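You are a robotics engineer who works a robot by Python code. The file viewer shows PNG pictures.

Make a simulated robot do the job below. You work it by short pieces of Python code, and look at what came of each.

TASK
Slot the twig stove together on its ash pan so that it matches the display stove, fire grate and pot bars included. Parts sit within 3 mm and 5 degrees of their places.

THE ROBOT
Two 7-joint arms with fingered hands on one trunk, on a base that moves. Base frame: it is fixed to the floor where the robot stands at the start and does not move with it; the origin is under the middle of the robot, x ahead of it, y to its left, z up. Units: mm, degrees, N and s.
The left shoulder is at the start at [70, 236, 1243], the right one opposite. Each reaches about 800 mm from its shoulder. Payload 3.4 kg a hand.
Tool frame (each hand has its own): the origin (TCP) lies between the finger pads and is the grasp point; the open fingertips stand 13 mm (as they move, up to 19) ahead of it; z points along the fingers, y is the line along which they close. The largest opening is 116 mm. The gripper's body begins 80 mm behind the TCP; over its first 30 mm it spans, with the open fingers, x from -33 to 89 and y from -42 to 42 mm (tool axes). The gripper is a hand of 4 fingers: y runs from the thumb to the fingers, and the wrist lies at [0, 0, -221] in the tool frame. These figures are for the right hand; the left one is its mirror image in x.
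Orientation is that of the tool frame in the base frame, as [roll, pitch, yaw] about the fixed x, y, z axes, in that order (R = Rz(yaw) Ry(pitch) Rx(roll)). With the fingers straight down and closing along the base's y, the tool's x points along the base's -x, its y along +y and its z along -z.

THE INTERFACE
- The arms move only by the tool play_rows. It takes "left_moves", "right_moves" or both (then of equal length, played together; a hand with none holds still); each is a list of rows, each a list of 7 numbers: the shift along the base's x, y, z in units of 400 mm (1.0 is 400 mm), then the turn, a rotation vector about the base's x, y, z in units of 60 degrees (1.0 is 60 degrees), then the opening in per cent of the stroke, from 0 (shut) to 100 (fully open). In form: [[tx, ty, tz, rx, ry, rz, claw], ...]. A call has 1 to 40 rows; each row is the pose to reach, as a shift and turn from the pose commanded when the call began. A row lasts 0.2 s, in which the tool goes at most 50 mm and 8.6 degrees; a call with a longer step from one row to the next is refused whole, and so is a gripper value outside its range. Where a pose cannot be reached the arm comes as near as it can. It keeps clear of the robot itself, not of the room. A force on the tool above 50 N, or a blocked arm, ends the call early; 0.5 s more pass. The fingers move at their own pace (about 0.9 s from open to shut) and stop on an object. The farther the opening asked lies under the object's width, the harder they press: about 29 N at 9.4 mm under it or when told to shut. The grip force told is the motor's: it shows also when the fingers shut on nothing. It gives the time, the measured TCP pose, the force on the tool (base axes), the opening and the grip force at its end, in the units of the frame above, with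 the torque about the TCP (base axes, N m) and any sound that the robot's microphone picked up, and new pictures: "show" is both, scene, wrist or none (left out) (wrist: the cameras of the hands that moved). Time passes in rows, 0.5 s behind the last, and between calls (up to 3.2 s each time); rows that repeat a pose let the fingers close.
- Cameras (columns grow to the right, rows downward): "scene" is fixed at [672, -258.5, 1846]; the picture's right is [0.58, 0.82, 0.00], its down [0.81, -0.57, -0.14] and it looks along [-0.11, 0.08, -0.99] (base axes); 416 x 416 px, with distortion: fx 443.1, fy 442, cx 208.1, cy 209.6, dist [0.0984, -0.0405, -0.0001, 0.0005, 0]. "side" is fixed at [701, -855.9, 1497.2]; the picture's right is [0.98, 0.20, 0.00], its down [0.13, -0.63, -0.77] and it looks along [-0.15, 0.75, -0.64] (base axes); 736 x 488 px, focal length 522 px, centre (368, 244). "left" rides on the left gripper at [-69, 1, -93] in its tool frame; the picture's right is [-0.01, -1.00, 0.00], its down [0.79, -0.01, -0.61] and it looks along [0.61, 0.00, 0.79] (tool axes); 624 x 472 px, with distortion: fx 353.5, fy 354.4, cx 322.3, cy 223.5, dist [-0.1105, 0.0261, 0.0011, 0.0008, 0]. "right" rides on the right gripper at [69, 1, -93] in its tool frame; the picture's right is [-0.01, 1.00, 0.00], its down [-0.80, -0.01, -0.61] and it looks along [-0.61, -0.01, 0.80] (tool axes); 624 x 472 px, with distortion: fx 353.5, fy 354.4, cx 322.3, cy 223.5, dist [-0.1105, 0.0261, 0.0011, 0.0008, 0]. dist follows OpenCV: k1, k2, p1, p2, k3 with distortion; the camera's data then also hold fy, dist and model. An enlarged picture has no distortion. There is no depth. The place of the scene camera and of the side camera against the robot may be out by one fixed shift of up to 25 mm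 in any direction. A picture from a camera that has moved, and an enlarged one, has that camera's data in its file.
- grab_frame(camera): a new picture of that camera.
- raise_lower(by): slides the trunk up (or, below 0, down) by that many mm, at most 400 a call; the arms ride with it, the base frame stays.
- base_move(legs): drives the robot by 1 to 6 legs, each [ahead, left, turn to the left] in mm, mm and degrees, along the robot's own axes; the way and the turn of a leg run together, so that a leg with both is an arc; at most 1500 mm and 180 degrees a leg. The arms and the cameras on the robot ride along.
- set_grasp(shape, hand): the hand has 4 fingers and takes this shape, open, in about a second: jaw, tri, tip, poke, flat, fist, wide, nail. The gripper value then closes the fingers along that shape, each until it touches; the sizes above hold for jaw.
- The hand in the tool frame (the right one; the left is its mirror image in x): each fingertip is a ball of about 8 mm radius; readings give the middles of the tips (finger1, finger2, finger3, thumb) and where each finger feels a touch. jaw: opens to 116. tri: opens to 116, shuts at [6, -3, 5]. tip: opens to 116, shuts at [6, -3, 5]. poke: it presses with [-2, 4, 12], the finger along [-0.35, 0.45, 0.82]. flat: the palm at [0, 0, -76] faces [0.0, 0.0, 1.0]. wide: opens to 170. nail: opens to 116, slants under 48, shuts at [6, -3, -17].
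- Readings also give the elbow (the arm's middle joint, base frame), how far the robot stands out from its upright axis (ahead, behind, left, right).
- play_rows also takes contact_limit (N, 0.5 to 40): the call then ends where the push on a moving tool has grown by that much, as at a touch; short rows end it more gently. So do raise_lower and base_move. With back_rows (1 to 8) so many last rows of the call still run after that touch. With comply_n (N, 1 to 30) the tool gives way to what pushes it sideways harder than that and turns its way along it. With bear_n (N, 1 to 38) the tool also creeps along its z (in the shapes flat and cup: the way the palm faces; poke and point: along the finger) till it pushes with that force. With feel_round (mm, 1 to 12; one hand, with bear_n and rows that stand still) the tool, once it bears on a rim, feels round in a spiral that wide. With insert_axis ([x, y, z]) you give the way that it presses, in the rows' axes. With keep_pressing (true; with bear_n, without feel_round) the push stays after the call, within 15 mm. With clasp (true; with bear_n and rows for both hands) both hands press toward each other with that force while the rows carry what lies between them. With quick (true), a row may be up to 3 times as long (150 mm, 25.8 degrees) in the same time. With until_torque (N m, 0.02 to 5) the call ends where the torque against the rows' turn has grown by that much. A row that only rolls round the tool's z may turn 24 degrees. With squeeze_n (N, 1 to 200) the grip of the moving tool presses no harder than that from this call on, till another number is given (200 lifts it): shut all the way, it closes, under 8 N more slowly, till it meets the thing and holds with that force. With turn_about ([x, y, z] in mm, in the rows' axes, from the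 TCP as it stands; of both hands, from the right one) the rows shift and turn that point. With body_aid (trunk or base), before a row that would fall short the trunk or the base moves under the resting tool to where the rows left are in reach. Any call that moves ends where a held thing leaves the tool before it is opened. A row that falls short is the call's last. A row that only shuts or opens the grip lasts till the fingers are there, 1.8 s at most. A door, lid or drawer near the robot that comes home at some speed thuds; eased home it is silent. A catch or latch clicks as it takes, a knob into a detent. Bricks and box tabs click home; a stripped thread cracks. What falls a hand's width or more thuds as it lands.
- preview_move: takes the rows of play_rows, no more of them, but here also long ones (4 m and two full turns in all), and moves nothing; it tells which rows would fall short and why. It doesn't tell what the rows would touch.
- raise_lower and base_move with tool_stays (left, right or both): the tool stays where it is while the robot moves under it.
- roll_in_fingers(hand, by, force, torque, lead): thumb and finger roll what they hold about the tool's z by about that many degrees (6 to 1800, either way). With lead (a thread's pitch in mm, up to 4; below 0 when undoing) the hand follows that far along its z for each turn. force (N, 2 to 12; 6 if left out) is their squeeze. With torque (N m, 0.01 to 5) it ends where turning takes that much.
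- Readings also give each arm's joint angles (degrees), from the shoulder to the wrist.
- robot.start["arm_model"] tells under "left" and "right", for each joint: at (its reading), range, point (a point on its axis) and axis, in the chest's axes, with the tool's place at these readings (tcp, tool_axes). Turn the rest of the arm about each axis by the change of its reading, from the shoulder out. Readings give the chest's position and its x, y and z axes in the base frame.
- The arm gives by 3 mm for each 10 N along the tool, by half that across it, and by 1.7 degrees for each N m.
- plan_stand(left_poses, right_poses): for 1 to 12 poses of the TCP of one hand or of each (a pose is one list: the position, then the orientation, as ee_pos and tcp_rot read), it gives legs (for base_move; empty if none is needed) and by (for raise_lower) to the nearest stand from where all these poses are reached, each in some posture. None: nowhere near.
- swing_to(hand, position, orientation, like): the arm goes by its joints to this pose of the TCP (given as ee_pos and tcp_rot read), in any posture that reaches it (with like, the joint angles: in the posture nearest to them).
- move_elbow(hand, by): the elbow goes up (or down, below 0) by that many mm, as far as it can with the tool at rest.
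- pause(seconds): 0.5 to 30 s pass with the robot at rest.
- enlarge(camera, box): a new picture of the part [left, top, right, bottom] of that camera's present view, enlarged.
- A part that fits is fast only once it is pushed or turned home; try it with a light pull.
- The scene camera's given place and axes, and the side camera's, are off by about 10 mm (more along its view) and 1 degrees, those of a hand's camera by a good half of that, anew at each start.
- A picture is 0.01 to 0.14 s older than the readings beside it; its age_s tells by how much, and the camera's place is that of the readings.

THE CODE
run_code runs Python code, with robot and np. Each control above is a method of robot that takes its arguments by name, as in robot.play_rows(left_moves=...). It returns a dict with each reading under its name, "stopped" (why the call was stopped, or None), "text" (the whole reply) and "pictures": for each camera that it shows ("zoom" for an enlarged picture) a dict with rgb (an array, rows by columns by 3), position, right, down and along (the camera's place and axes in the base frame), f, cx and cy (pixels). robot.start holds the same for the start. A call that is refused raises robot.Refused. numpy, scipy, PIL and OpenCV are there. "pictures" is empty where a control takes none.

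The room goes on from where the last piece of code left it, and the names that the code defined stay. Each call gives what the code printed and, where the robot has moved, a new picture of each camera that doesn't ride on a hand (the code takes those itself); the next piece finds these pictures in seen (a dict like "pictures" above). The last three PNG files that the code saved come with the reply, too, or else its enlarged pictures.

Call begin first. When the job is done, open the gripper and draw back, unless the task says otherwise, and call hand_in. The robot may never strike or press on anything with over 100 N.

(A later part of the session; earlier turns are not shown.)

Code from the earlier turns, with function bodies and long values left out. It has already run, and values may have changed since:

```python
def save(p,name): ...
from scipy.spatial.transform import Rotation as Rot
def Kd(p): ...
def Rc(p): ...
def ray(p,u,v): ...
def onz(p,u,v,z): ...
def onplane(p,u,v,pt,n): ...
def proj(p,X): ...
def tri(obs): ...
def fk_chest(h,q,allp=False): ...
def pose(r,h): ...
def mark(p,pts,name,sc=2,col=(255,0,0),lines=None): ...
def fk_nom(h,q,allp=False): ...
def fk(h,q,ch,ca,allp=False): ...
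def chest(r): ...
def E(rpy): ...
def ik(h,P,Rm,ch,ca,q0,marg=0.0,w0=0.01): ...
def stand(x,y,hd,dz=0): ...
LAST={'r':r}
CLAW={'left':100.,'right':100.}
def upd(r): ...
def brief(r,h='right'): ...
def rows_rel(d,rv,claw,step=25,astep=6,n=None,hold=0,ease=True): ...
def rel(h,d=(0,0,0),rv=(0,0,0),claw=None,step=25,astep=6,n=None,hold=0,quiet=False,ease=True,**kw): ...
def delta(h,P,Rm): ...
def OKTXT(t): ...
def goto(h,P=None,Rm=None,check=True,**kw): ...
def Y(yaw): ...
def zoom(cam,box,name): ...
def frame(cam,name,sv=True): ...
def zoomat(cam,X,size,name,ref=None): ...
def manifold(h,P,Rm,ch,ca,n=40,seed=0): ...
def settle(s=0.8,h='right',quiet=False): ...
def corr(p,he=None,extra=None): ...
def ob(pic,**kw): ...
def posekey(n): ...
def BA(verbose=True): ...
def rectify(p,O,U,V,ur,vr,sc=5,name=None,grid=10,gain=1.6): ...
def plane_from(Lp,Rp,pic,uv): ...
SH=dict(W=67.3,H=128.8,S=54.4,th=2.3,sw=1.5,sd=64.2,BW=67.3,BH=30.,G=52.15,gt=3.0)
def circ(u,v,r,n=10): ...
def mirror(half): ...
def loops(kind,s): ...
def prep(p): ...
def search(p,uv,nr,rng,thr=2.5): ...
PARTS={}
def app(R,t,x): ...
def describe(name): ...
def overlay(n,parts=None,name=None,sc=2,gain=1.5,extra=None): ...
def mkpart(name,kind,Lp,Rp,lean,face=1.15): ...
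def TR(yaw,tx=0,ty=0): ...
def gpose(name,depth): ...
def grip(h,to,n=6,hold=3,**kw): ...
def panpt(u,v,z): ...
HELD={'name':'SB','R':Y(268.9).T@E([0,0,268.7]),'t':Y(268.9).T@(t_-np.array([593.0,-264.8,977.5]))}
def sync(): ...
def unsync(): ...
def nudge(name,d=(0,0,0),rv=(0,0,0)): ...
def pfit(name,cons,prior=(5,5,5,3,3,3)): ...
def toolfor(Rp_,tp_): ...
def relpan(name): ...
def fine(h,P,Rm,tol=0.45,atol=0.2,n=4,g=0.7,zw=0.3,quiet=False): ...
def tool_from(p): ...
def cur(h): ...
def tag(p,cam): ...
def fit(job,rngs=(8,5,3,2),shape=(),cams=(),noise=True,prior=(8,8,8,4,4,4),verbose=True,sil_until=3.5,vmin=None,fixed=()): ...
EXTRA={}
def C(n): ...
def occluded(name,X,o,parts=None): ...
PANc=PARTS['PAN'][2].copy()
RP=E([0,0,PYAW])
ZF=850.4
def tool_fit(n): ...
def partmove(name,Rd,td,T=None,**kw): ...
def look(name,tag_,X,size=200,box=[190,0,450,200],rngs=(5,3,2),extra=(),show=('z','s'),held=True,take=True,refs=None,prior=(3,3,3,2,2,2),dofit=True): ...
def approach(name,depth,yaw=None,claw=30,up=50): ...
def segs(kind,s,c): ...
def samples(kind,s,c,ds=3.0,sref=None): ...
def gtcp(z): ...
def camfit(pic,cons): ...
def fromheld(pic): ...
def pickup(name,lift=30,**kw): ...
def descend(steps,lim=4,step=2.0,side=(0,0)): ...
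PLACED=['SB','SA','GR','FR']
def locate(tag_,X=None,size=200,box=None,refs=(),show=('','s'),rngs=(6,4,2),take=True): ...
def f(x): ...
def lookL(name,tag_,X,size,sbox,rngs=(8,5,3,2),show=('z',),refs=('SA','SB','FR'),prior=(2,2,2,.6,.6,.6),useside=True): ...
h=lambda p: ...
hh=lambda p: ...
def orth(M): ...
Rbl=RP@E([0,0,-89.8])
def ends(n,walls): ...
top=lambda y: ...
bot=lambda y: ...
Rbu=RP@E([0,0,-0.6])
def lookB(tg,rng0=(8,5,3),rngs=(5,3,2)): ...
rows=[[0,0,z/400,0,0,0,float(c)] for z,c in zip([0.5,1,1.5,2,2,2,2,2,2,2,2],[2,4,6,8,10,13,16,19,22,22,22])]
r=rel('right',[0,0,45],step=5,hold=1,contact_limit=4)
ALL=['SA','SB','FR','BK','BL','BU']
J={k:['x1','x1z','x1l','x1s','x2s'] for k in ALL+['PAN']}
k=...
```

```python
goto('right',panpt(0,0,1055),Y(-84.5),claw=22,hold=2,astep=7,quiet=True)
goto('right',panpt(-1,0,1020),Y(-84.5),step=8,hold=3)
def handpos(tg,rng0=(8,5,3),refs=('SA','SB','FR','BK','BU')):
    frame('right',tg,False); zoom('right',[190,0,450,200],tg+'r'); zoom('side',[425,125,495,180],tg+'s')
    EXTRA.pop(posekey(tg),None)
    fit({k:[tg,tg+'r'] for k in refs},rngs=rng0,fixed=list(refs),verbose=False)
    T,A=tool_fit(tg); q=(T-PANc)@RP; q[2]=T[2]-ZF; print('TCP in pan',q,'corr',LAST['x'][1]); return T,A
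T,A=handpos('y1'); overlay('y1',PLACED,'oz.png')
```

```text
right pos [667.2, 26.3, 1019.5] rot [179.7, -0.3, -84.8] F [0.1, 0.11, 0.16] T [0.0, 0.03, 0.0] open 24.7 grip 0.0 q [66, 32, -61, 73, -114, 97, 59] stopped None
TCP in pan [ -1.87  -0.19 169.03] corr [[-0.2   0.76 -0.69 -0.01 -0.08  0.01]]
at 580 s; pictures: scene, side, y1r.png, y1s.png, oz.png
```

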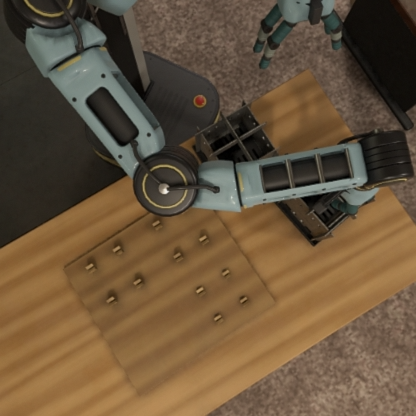

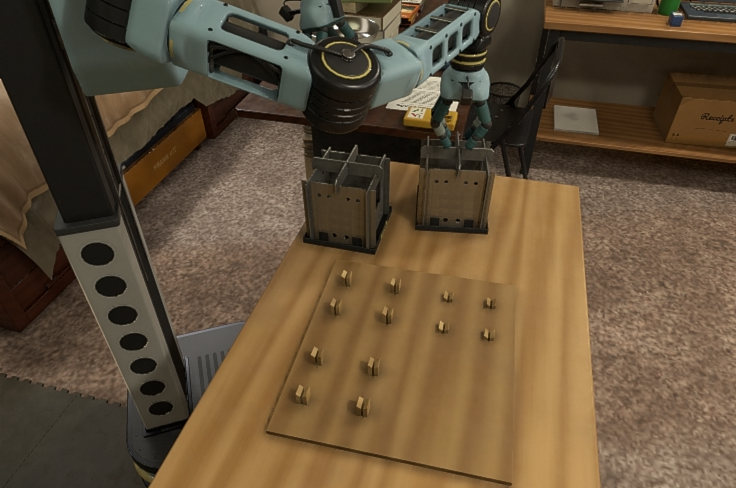

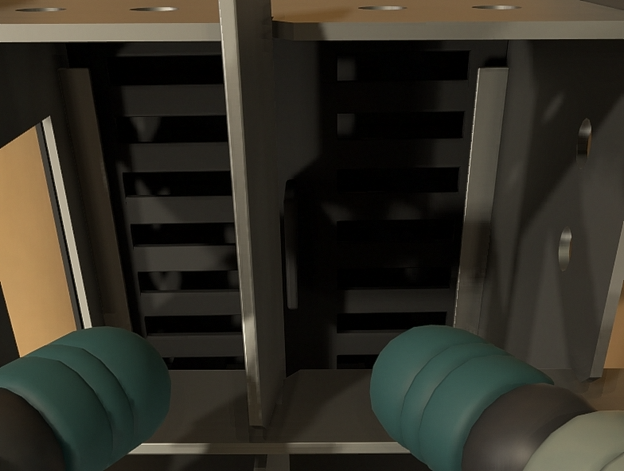

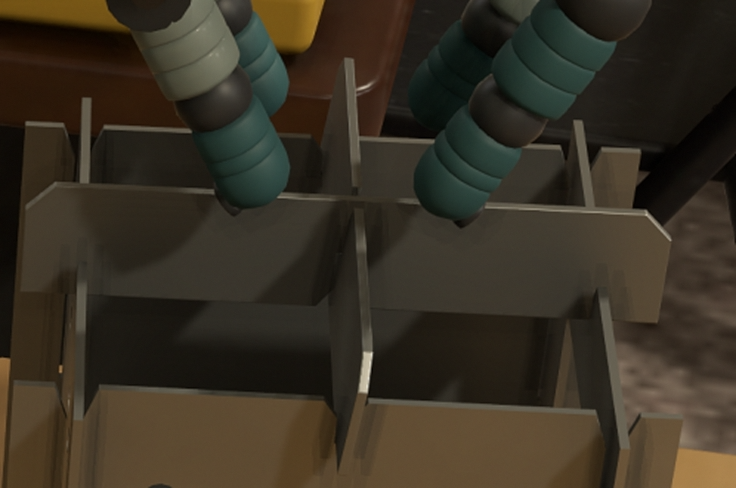

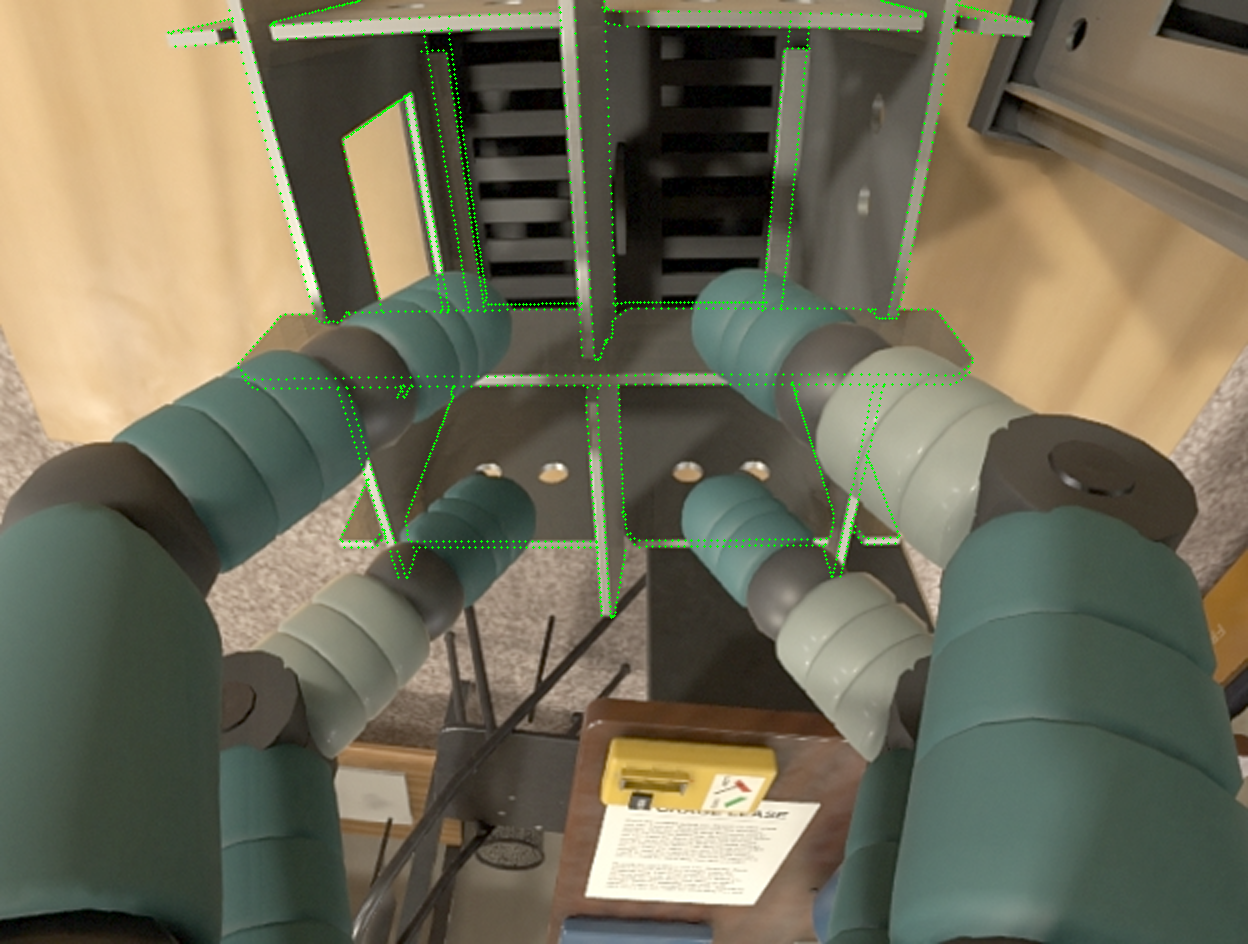

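```python
r=rel('right',[0,0,-23.5],step=4,hold=2,contact_limit=2)
r=rel('right',RP@np.array([-5.5,0,0]),step=1.0,hold=3,contact_limit=2)
T,A=handpos('y2',refs=('SA','SB','FR','BK')); overlay('y2',PLACED,'oz.png'); overlay('y2s',PLACED,'os.png')
print(r['right_fingertips'])
```

```text
right pos [666.3, 26.2, 996.4] rot [179.7, -0.4, -84.8] F [0.11, 0.09, -0.08] T [0.01, 0.02, -0.03] open 24.7 grip 0.0 q [64, 31, -62, 72, -115, 94, 59] stopped None
right pos [661.5, 26.3, 996.4] rot [179.8, -0.2, -84.6] F [-0.13, 0.01, 0.11] T [0.0, -0.01, -0.01] open 24.7 grip 0.1 q [64, 32, -62, 74, -115, 95, 59] stopped None
TCP in pan [ -6.61   0.13 147.62] corr [[ 0.95  1.42 -1.38  0.06 -0.13 -0.01]]
[[18.6, 20.6, 4.7], [-18.6, 19.3, 5.0], [-18.6, -20.8, 5.5], [17.9, -21.2, 5.0]]
at 584 s; pictures: scene, side, y2s.png, oz.png, os.png
```

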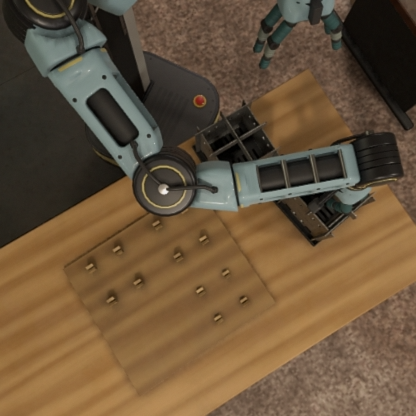

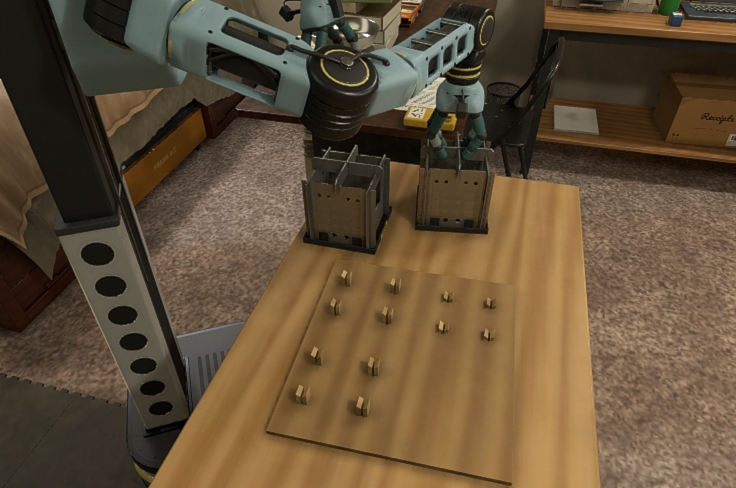

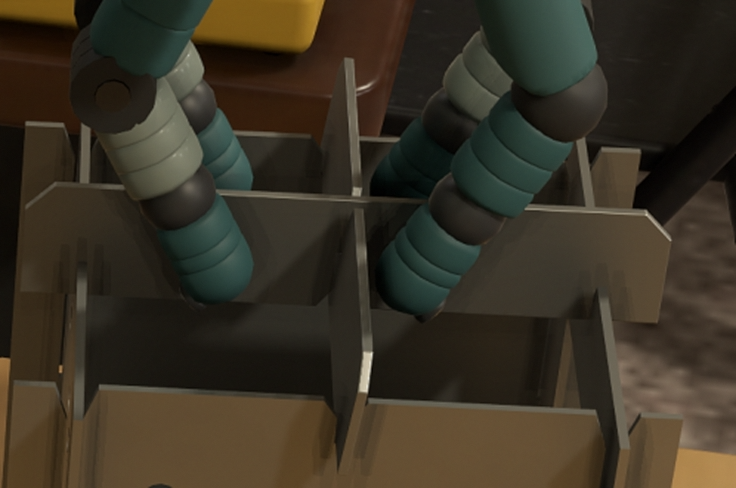

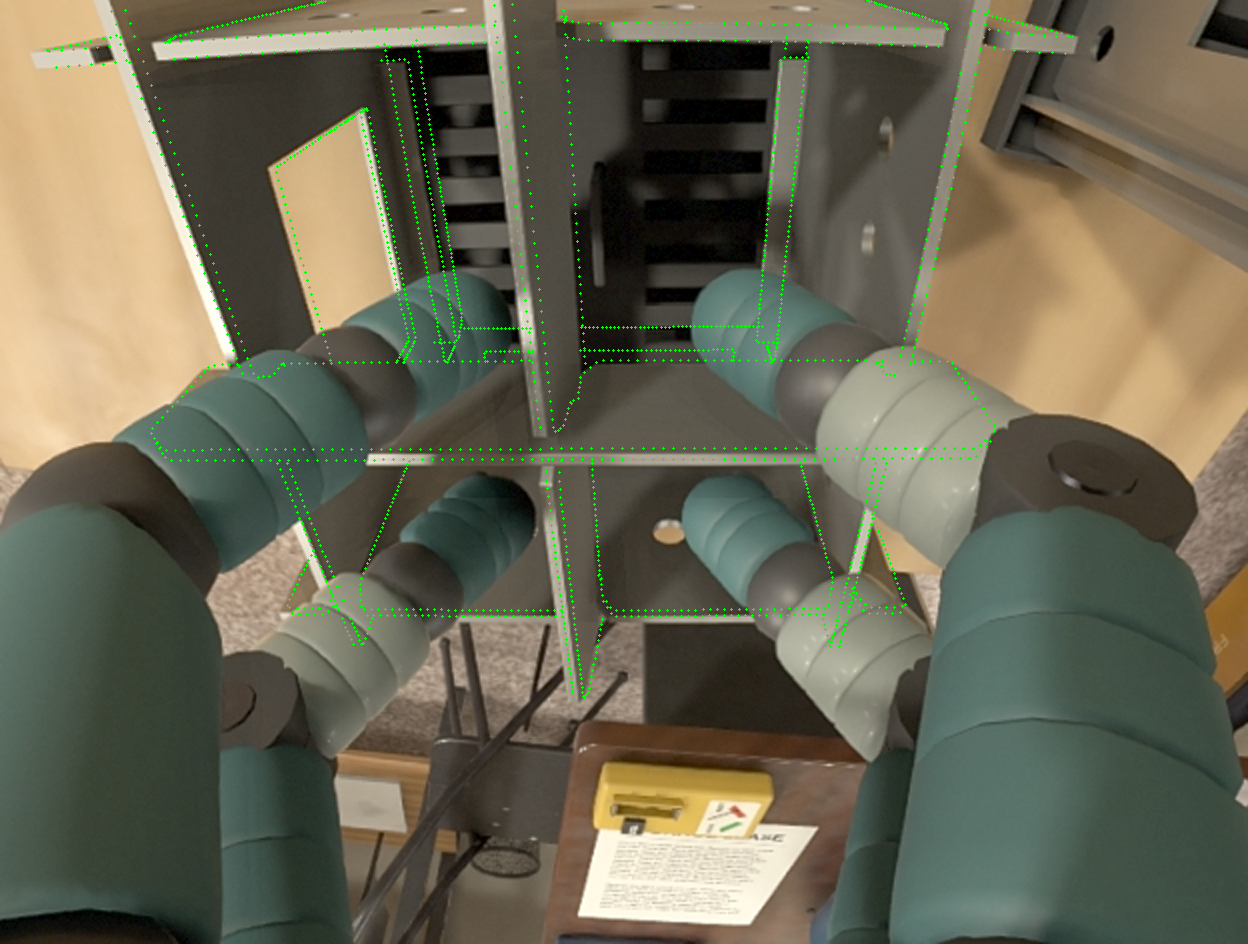

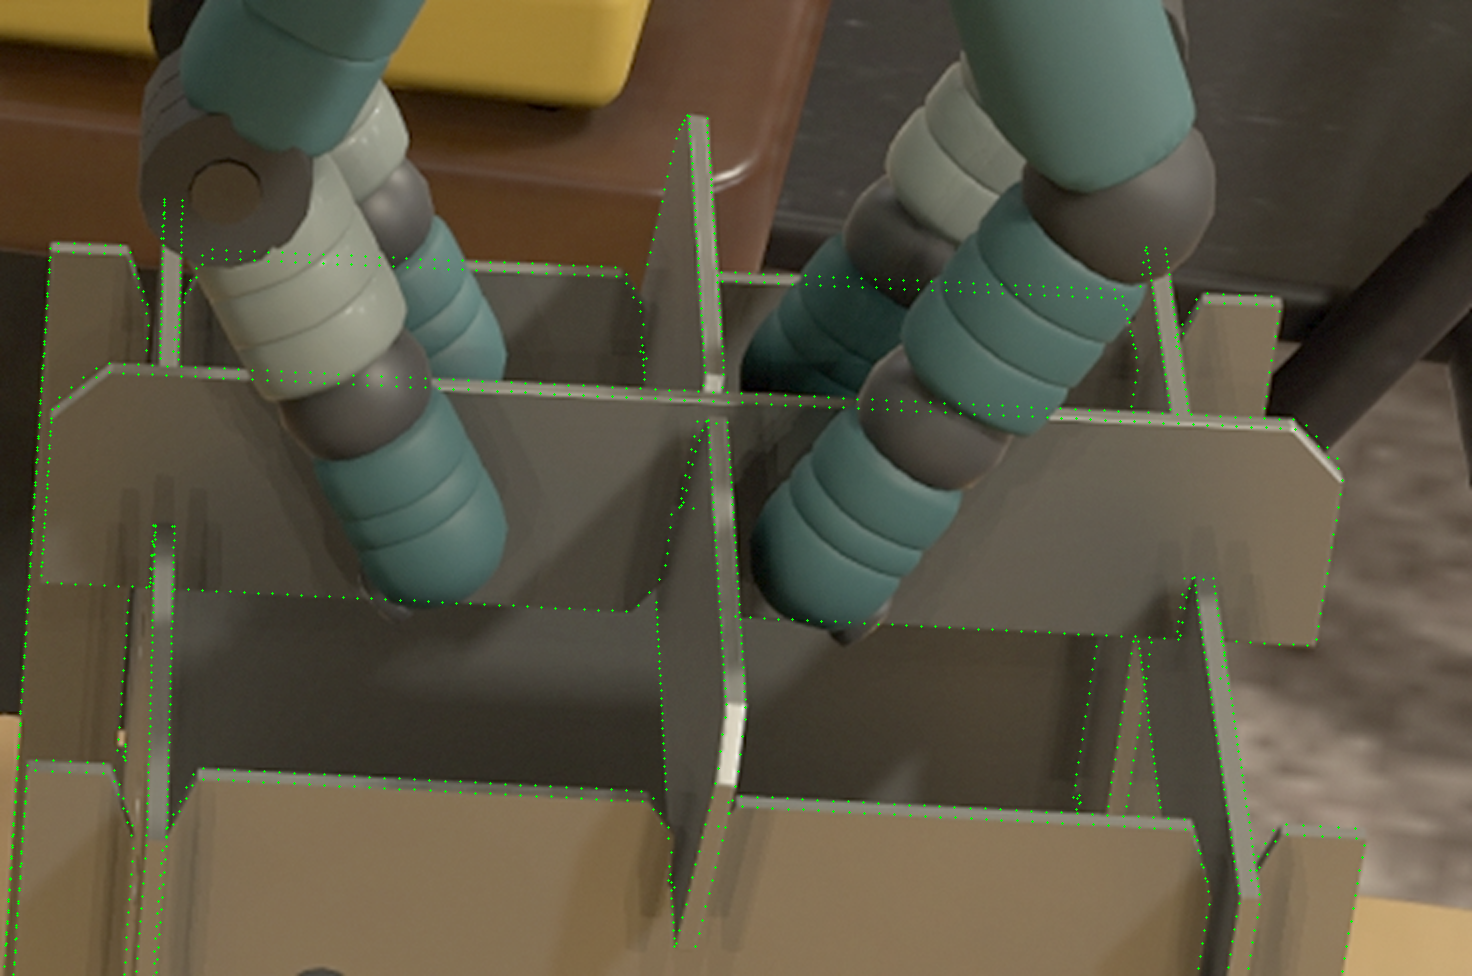

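```python
def lean(tg,show=False):
    zoom('side',[425,125,495,180],tg)
    k,R0,t0=PARTS['BL']; p=C(tg); g=np.asarray(p['rgb']).astype(float).mean(2)
    from scipy.ndimage import map_coordinates
    best=[]
    us=np.arange(-5,4,0.05)
    out=[]
    for v0,v1,z in ((-66.5,-63,None),):
        pass
    sc=[]
    for u in us:
        s=0
        for v in np.linspace(-66.5,-63,6):
            z=ZF+120.1+SH['BH']-(abs(v)-(SH['BW']-6))
            q=proj(p,np.array([panpt(u+d,v,z) for d in (-1.7,-.5,0,.5,1.7)])); val=map_coordinates(g,[q[:,1],q[:,0]],order=1)
            s+=val[1:4].mean()-(val[0]+val[4])/2
        sc.append(s)
    u=us[int(np.argmax(sc))]; return u
u0=lean('y3s'); print('near chamfer u',u0)
for d in (2.0,1.2):
    r=rel('right',RP@np.array([-d,0,0]),step=0.5,hold=3,contact_limit=2,quiet=True)
    print(r['right_ee_pos'],r.get('right_mean force'),r.get('right_touch'),'chamfer u',lean('y3s'))
overlay('y3s',PLACED,'os.png')
```

```text
near chamfer u 1.8999999999999755
[658.3, 26.1, 995.7] [-0.25, 0.2, -0.38] None chamfer u 1.8999999999999755
[658.2, 27.5, 995.5] [0.26, 0.06, 0.08] None chamfer u -0.40000000000001634
at 588 s; pictures: scene, side, y3s.png, os.png
```

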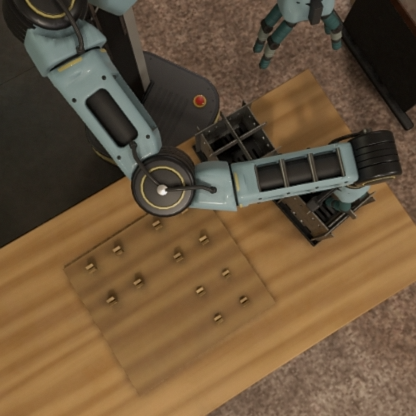

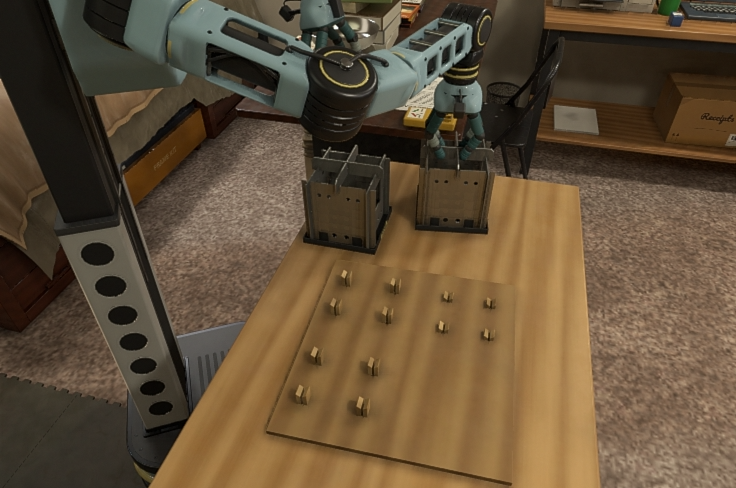

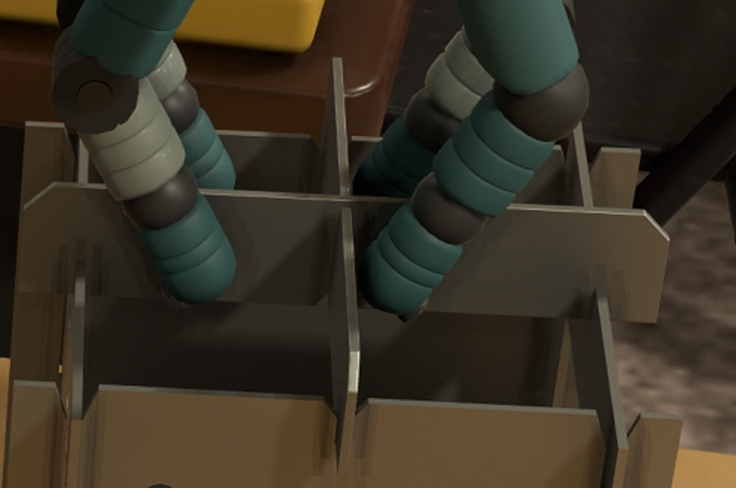

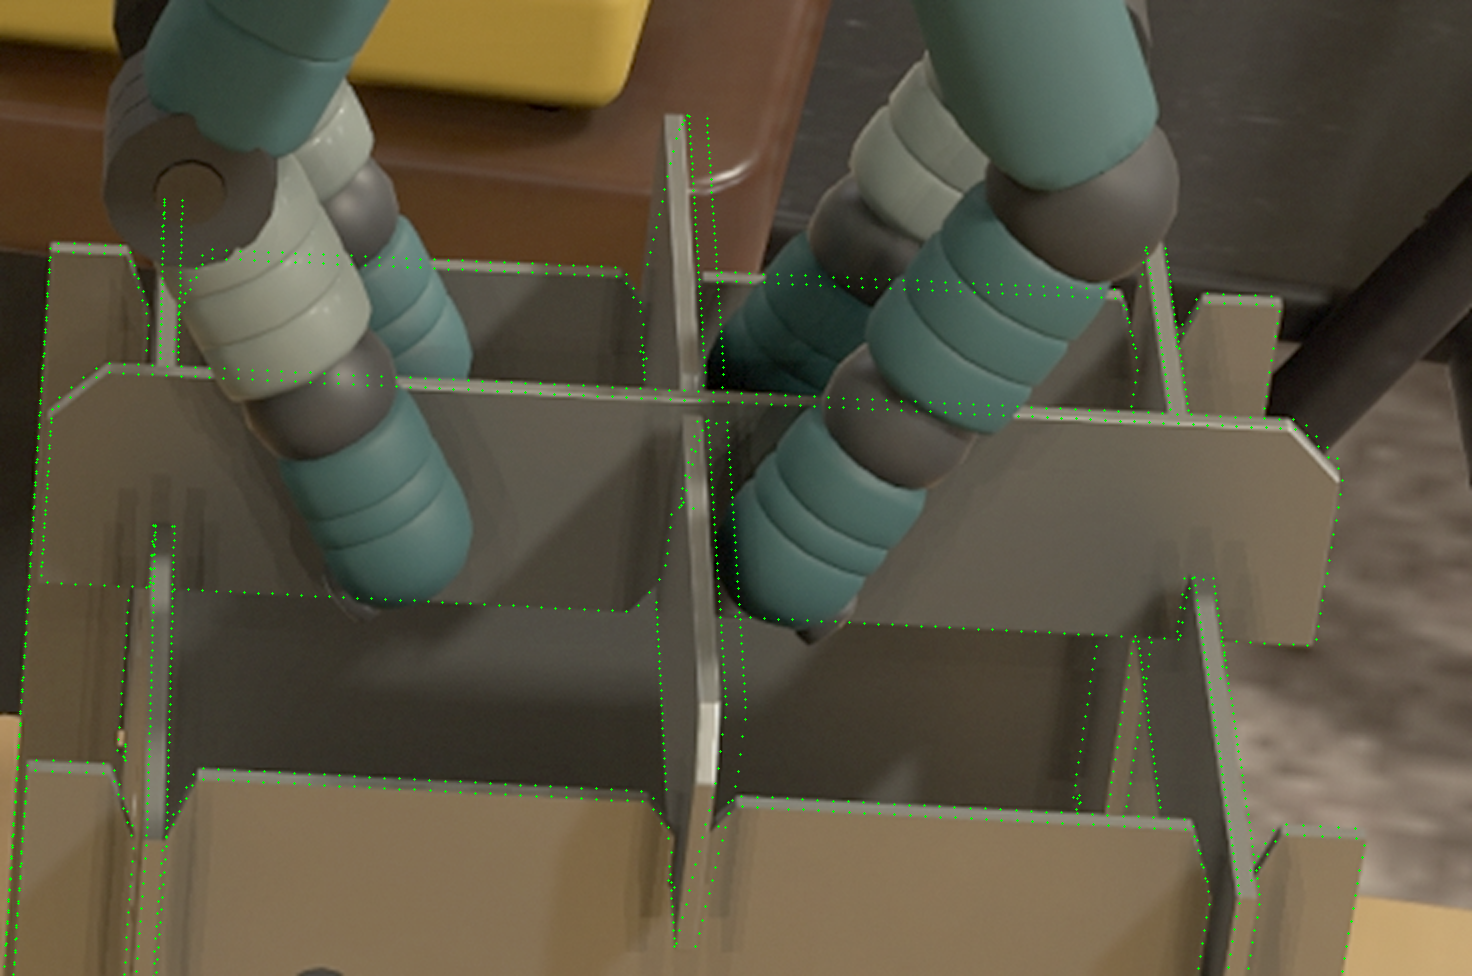

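```python
r=rel('right',RP@np.array([-0.8,0,0]),step=0.4,hold=3,contact_limit=2,quiet=True)
print(r['right_ee_pos'],r.get('right_mean force'),r.get('right_touch'),'chamfer u',lean('y4s'))
overlay('y4s',PLACED,'os.png')
```

```text
[657.1, 26.0, 996.9] [0.05, 0.09, -0.34] None chamfer u -0.40000000000001634
at 589 s; pictures: scene, side, y4s.png, os.png
```

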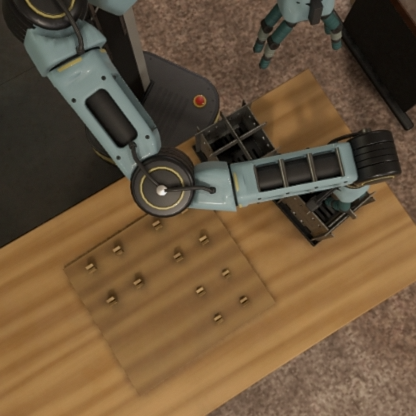

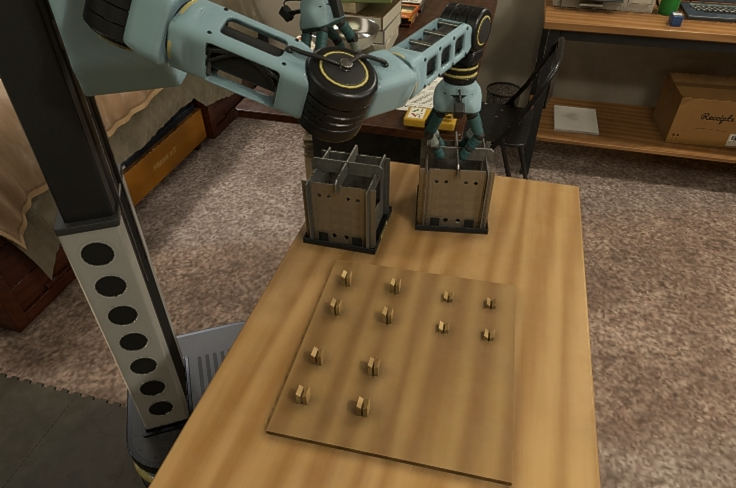

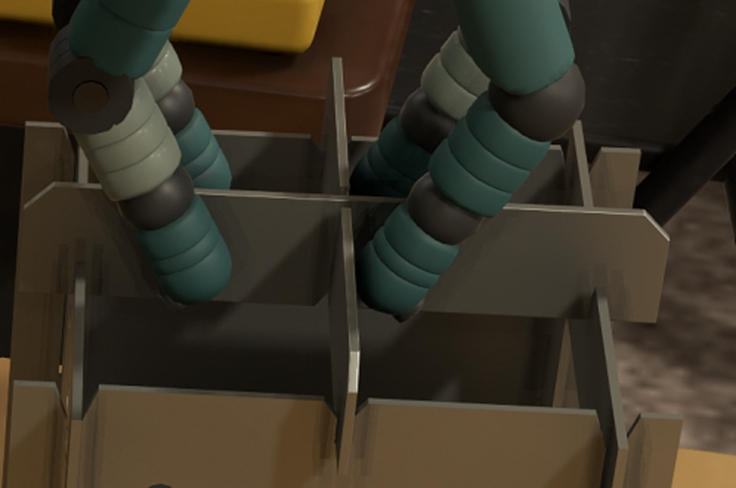

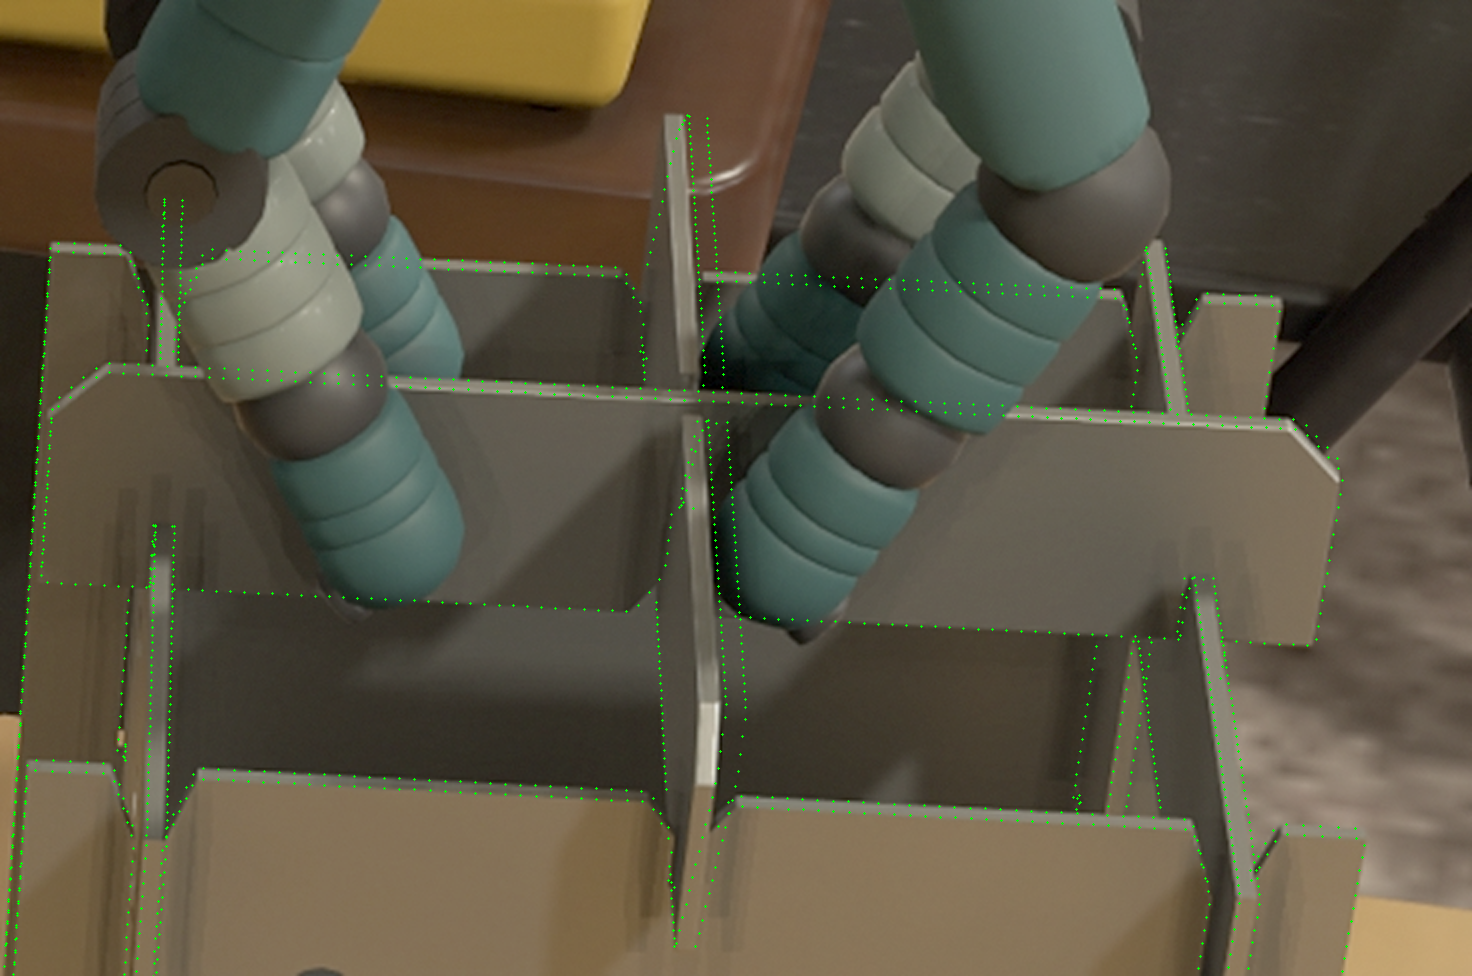

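```python
r=rel('right',RP@np.array([-0.8,0,0]),step=0.4,hold=3,contact_limit=2,quiet=True)
print(r['right_ee_pos'],r.get('right_mean force'),r.get('right_touch'),'chamfer u',lean('y5s'))
overlay('y5s',PLACED,'os.png')
```

```text
[656.8, 26.3, 997.1] [-0.08, 0.12, -0.15] None chamfer u -0.40000000000001634
at 591 s; pictures: scene, side, y5s.png, os.png
```

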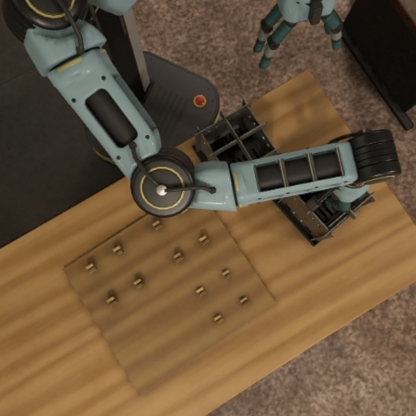

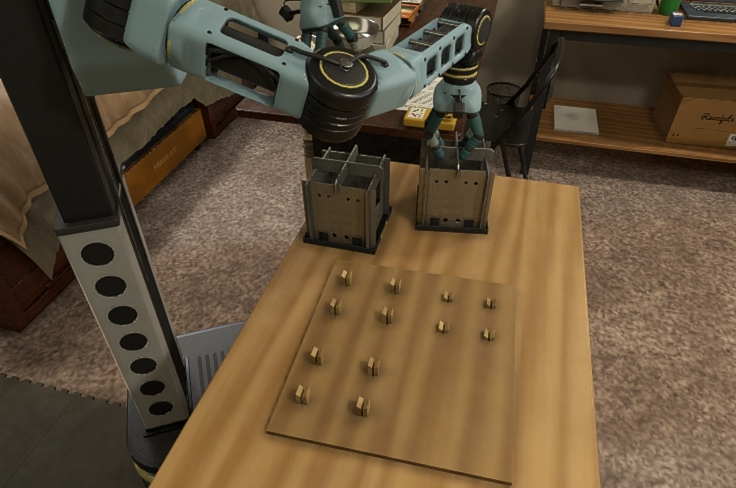

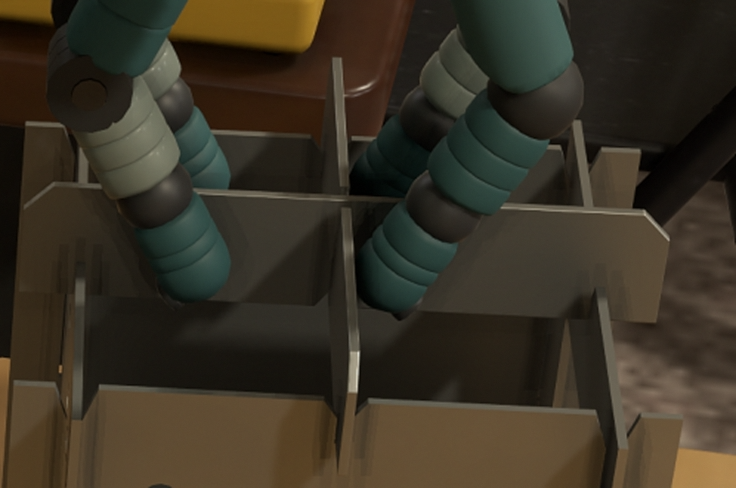

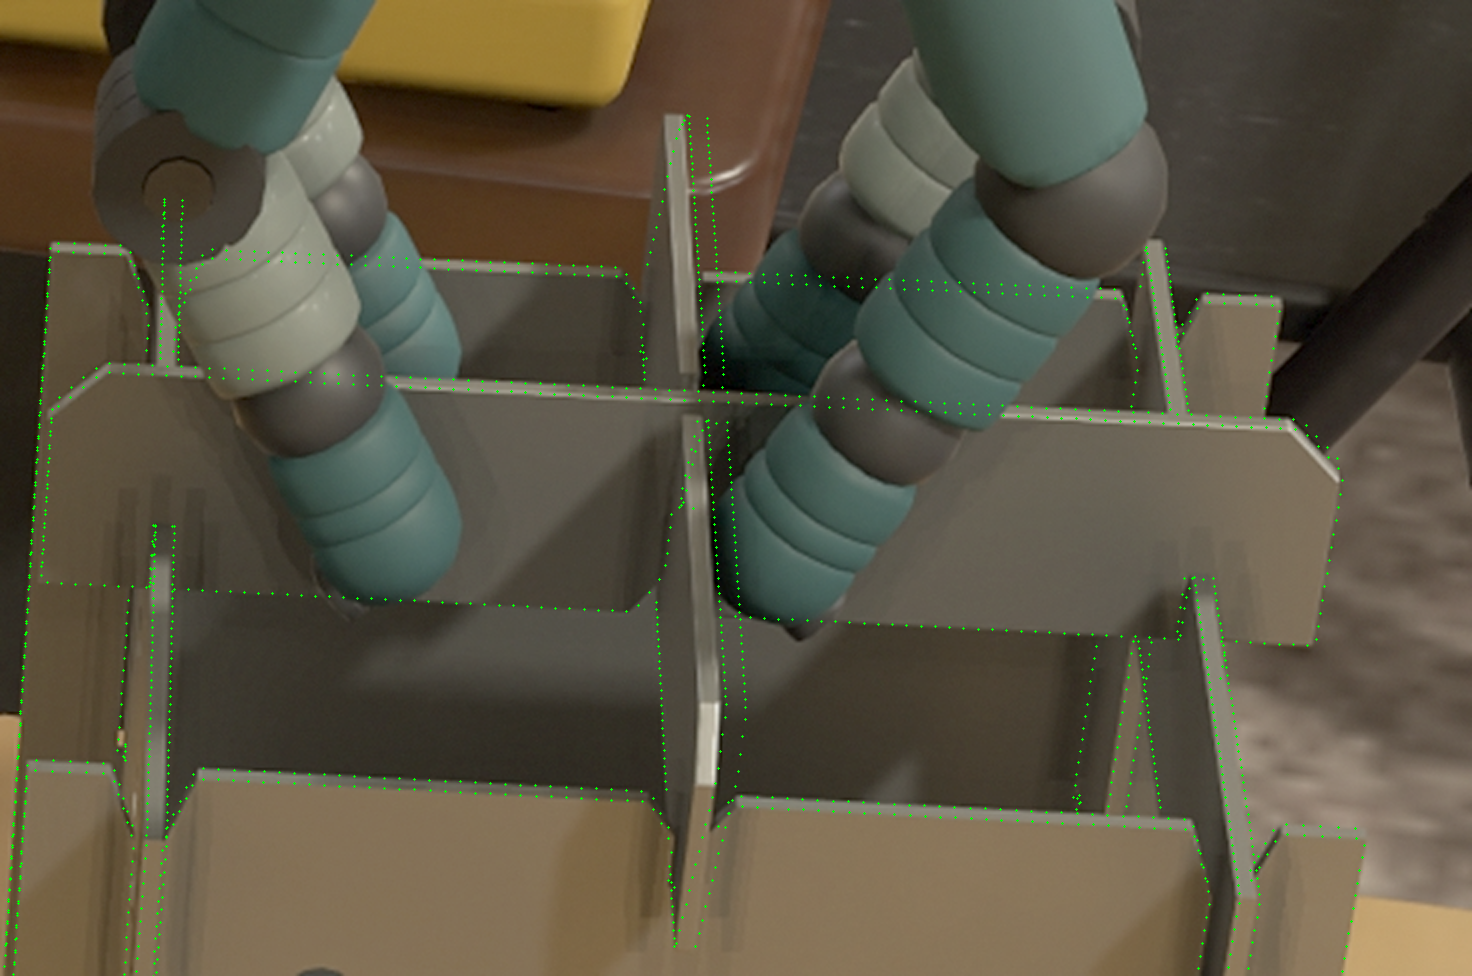

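```python
r=rel('right',RP@np.array([-0.8,0,0]),step=0.4,hold=3,contact_limit=2,quiet=True)
print(r['right_ee_pos'],r.get('right_mean force'),r.get('right_touch'),'chamfer u',lean('y6s'))
overlay('y6s',PLACED,'os.png')
```

```text
[655.7, 26.8, 997.0] [0.25, -0.14, 0.02] None chamfer u -0.8500000000000147
at 592 s; pictures: scene, side, y6s.png, os.png
```

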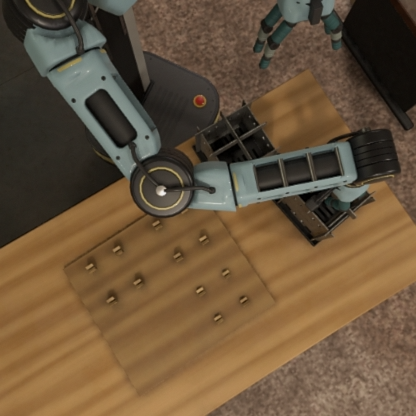

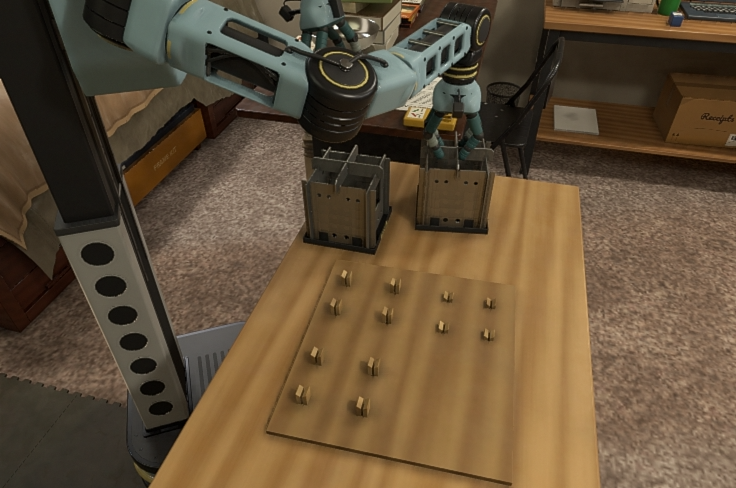

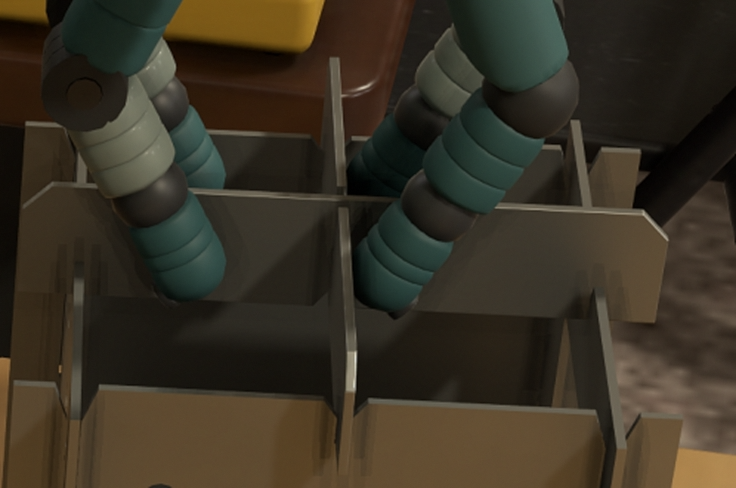

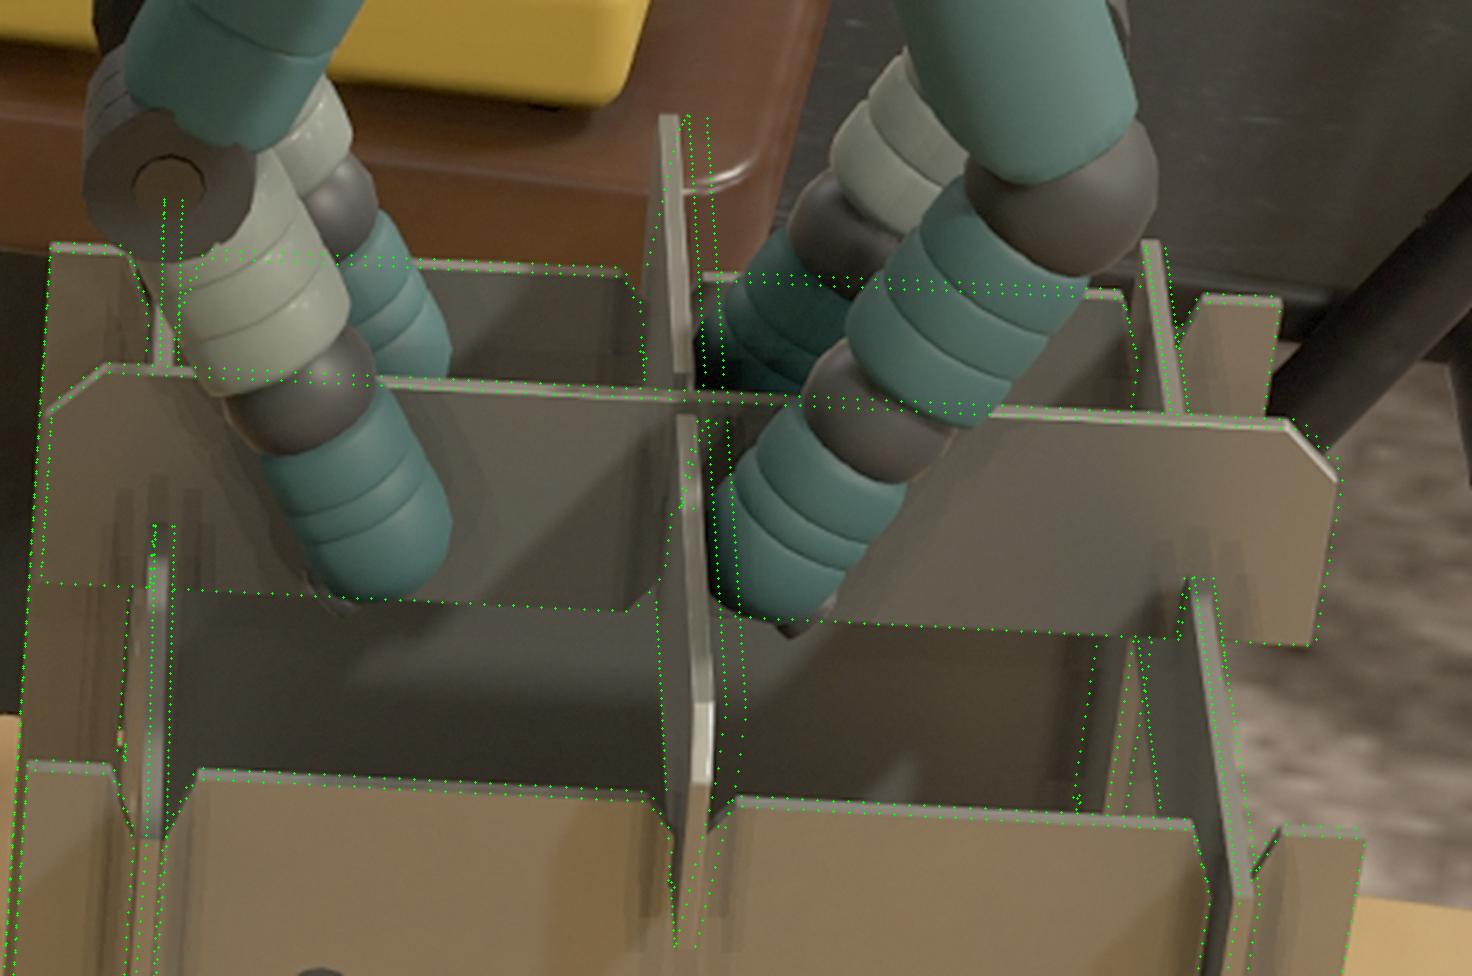

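```python
r=rel('right',RP@np.array([11,0,0]),step=1.5,hold=2,contact_limit=2)
print('chamfer u',lean('y7s'))
r=rel('right',[0,0,45],step=5,hold=1,contact_limit=3)
goto('right',panpt(10,-20,1085),Y(-70),claw=95,hold=3,step=15)
frame('right','z1',False); zoomat('right',panpt(0,0,ZF+100),190,'z1z'); zoomat('left',panpt(0,0,ZF+80),240,'z1l'); zoom('side',[400,115,510,245],'z1s'); print('chamfer u',lean('z2s'))
PARTS['BL']=('barL',RP@E([0,0,-89.73]),panpt(-0.9,0.05,ZF+120.1)); nudge('BU',RP@np.array([-0.6,0,0]))
J={k:['z1','z1z','z1l','z1s','z2s'] for k in ALL+['PAN']}
fit(J,rngs=(8,6,4),fixed=ALL+['PAN'],verbose=False)
fitw(J,rngs=(4,3,2),fixed=['PAN'],prior=(2,2,2,2,2,1),verbose=False); print(LAST['x'])
for k in ALL: relpan(k)
overlay('z1z',PLACED+['PAN'],'oz.png'); overlay('z1l',PLACED+['PAN'],'o1.png'); overlay('z2s',PLACED+['PAN'],'os.png')
```

```text
right pos [665.8, 28.3, 995.5] rot [179.7, -0.5, -84.9] F [0.11, 0.77, 0.67] T [0.01, 0.01, 0.05] open 24.7 grip 0.0 q [64, 31, -62, 72, -115, 94, 59] stopped None
chamfer u -0.40000000000001634
right pos [664.8, 27.9, 1041.2] rot [179.6, -0.3, -84.8] F [0.7, -1.0, 0.7] T [0.0, -0.02, -0.02] open 24.7 grip 0.1 q [68, 32, -59, 74, -114, 100, 60] stopped None
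right pos [679.1, 9.1, 1085.4] rot [-179.9, 0.2, -70.1] F [-0.17, -0.32, 0.35] T [0.01, 0.0, 0.01] open 109.8 grip 0.1 q [72, 35, -59, 75, -110, 104, 43] stopped None
chamfer u -0.40000000000001634
([('left', np.float64(332.0), np.float64(129.0), np.float64(1171.7)), ('right', np.float64(703.3), np.float64(-55.5), np.float64(1177.4))], array([[-0.15, -0.27, -1.37,  0.07, -0.03, -0.02],
       [ 1.85,  0.18,  0.35, -0.08, -0.16, -0.05]]))
SA in pan: bottom [ -0.8  -54.78   1.  ] top [ -0.59 -54.65 130.07] yaw 179.84 up [0.09 0.06]
SB in pan: bottom [-1.23 54.66  1.33] top [ -1.11  54.44 130.4 ] yaw -0.03 up [ 0.05 -0.1 ]
FR in pan: bottom [54.15 -0.41  0.76] top [ 53.97  -0.58 129.84] yaw -89.62 up [-0.08 -0.07]
BK in pan: bottom [-55.51   0.09   1.19] top [-55.43   0.02 130.27] yaw 90.28 up [ 0.04 -0.03]
BL in pan: bottom [ -0.95  -0.14 120.09] top [ -0.9   -0.21 145.86] yaw -89.75 up [ 0.12 -0.16]
BU in pan: bottom [ -0.49  -0.51 120.3 ] top [ -0.44  -0.53 146.08] yaw -0.19 up [ 0.1  -0.03]
at 599 s; pictures: scene, side, oz.png, o1.png, os.png
```

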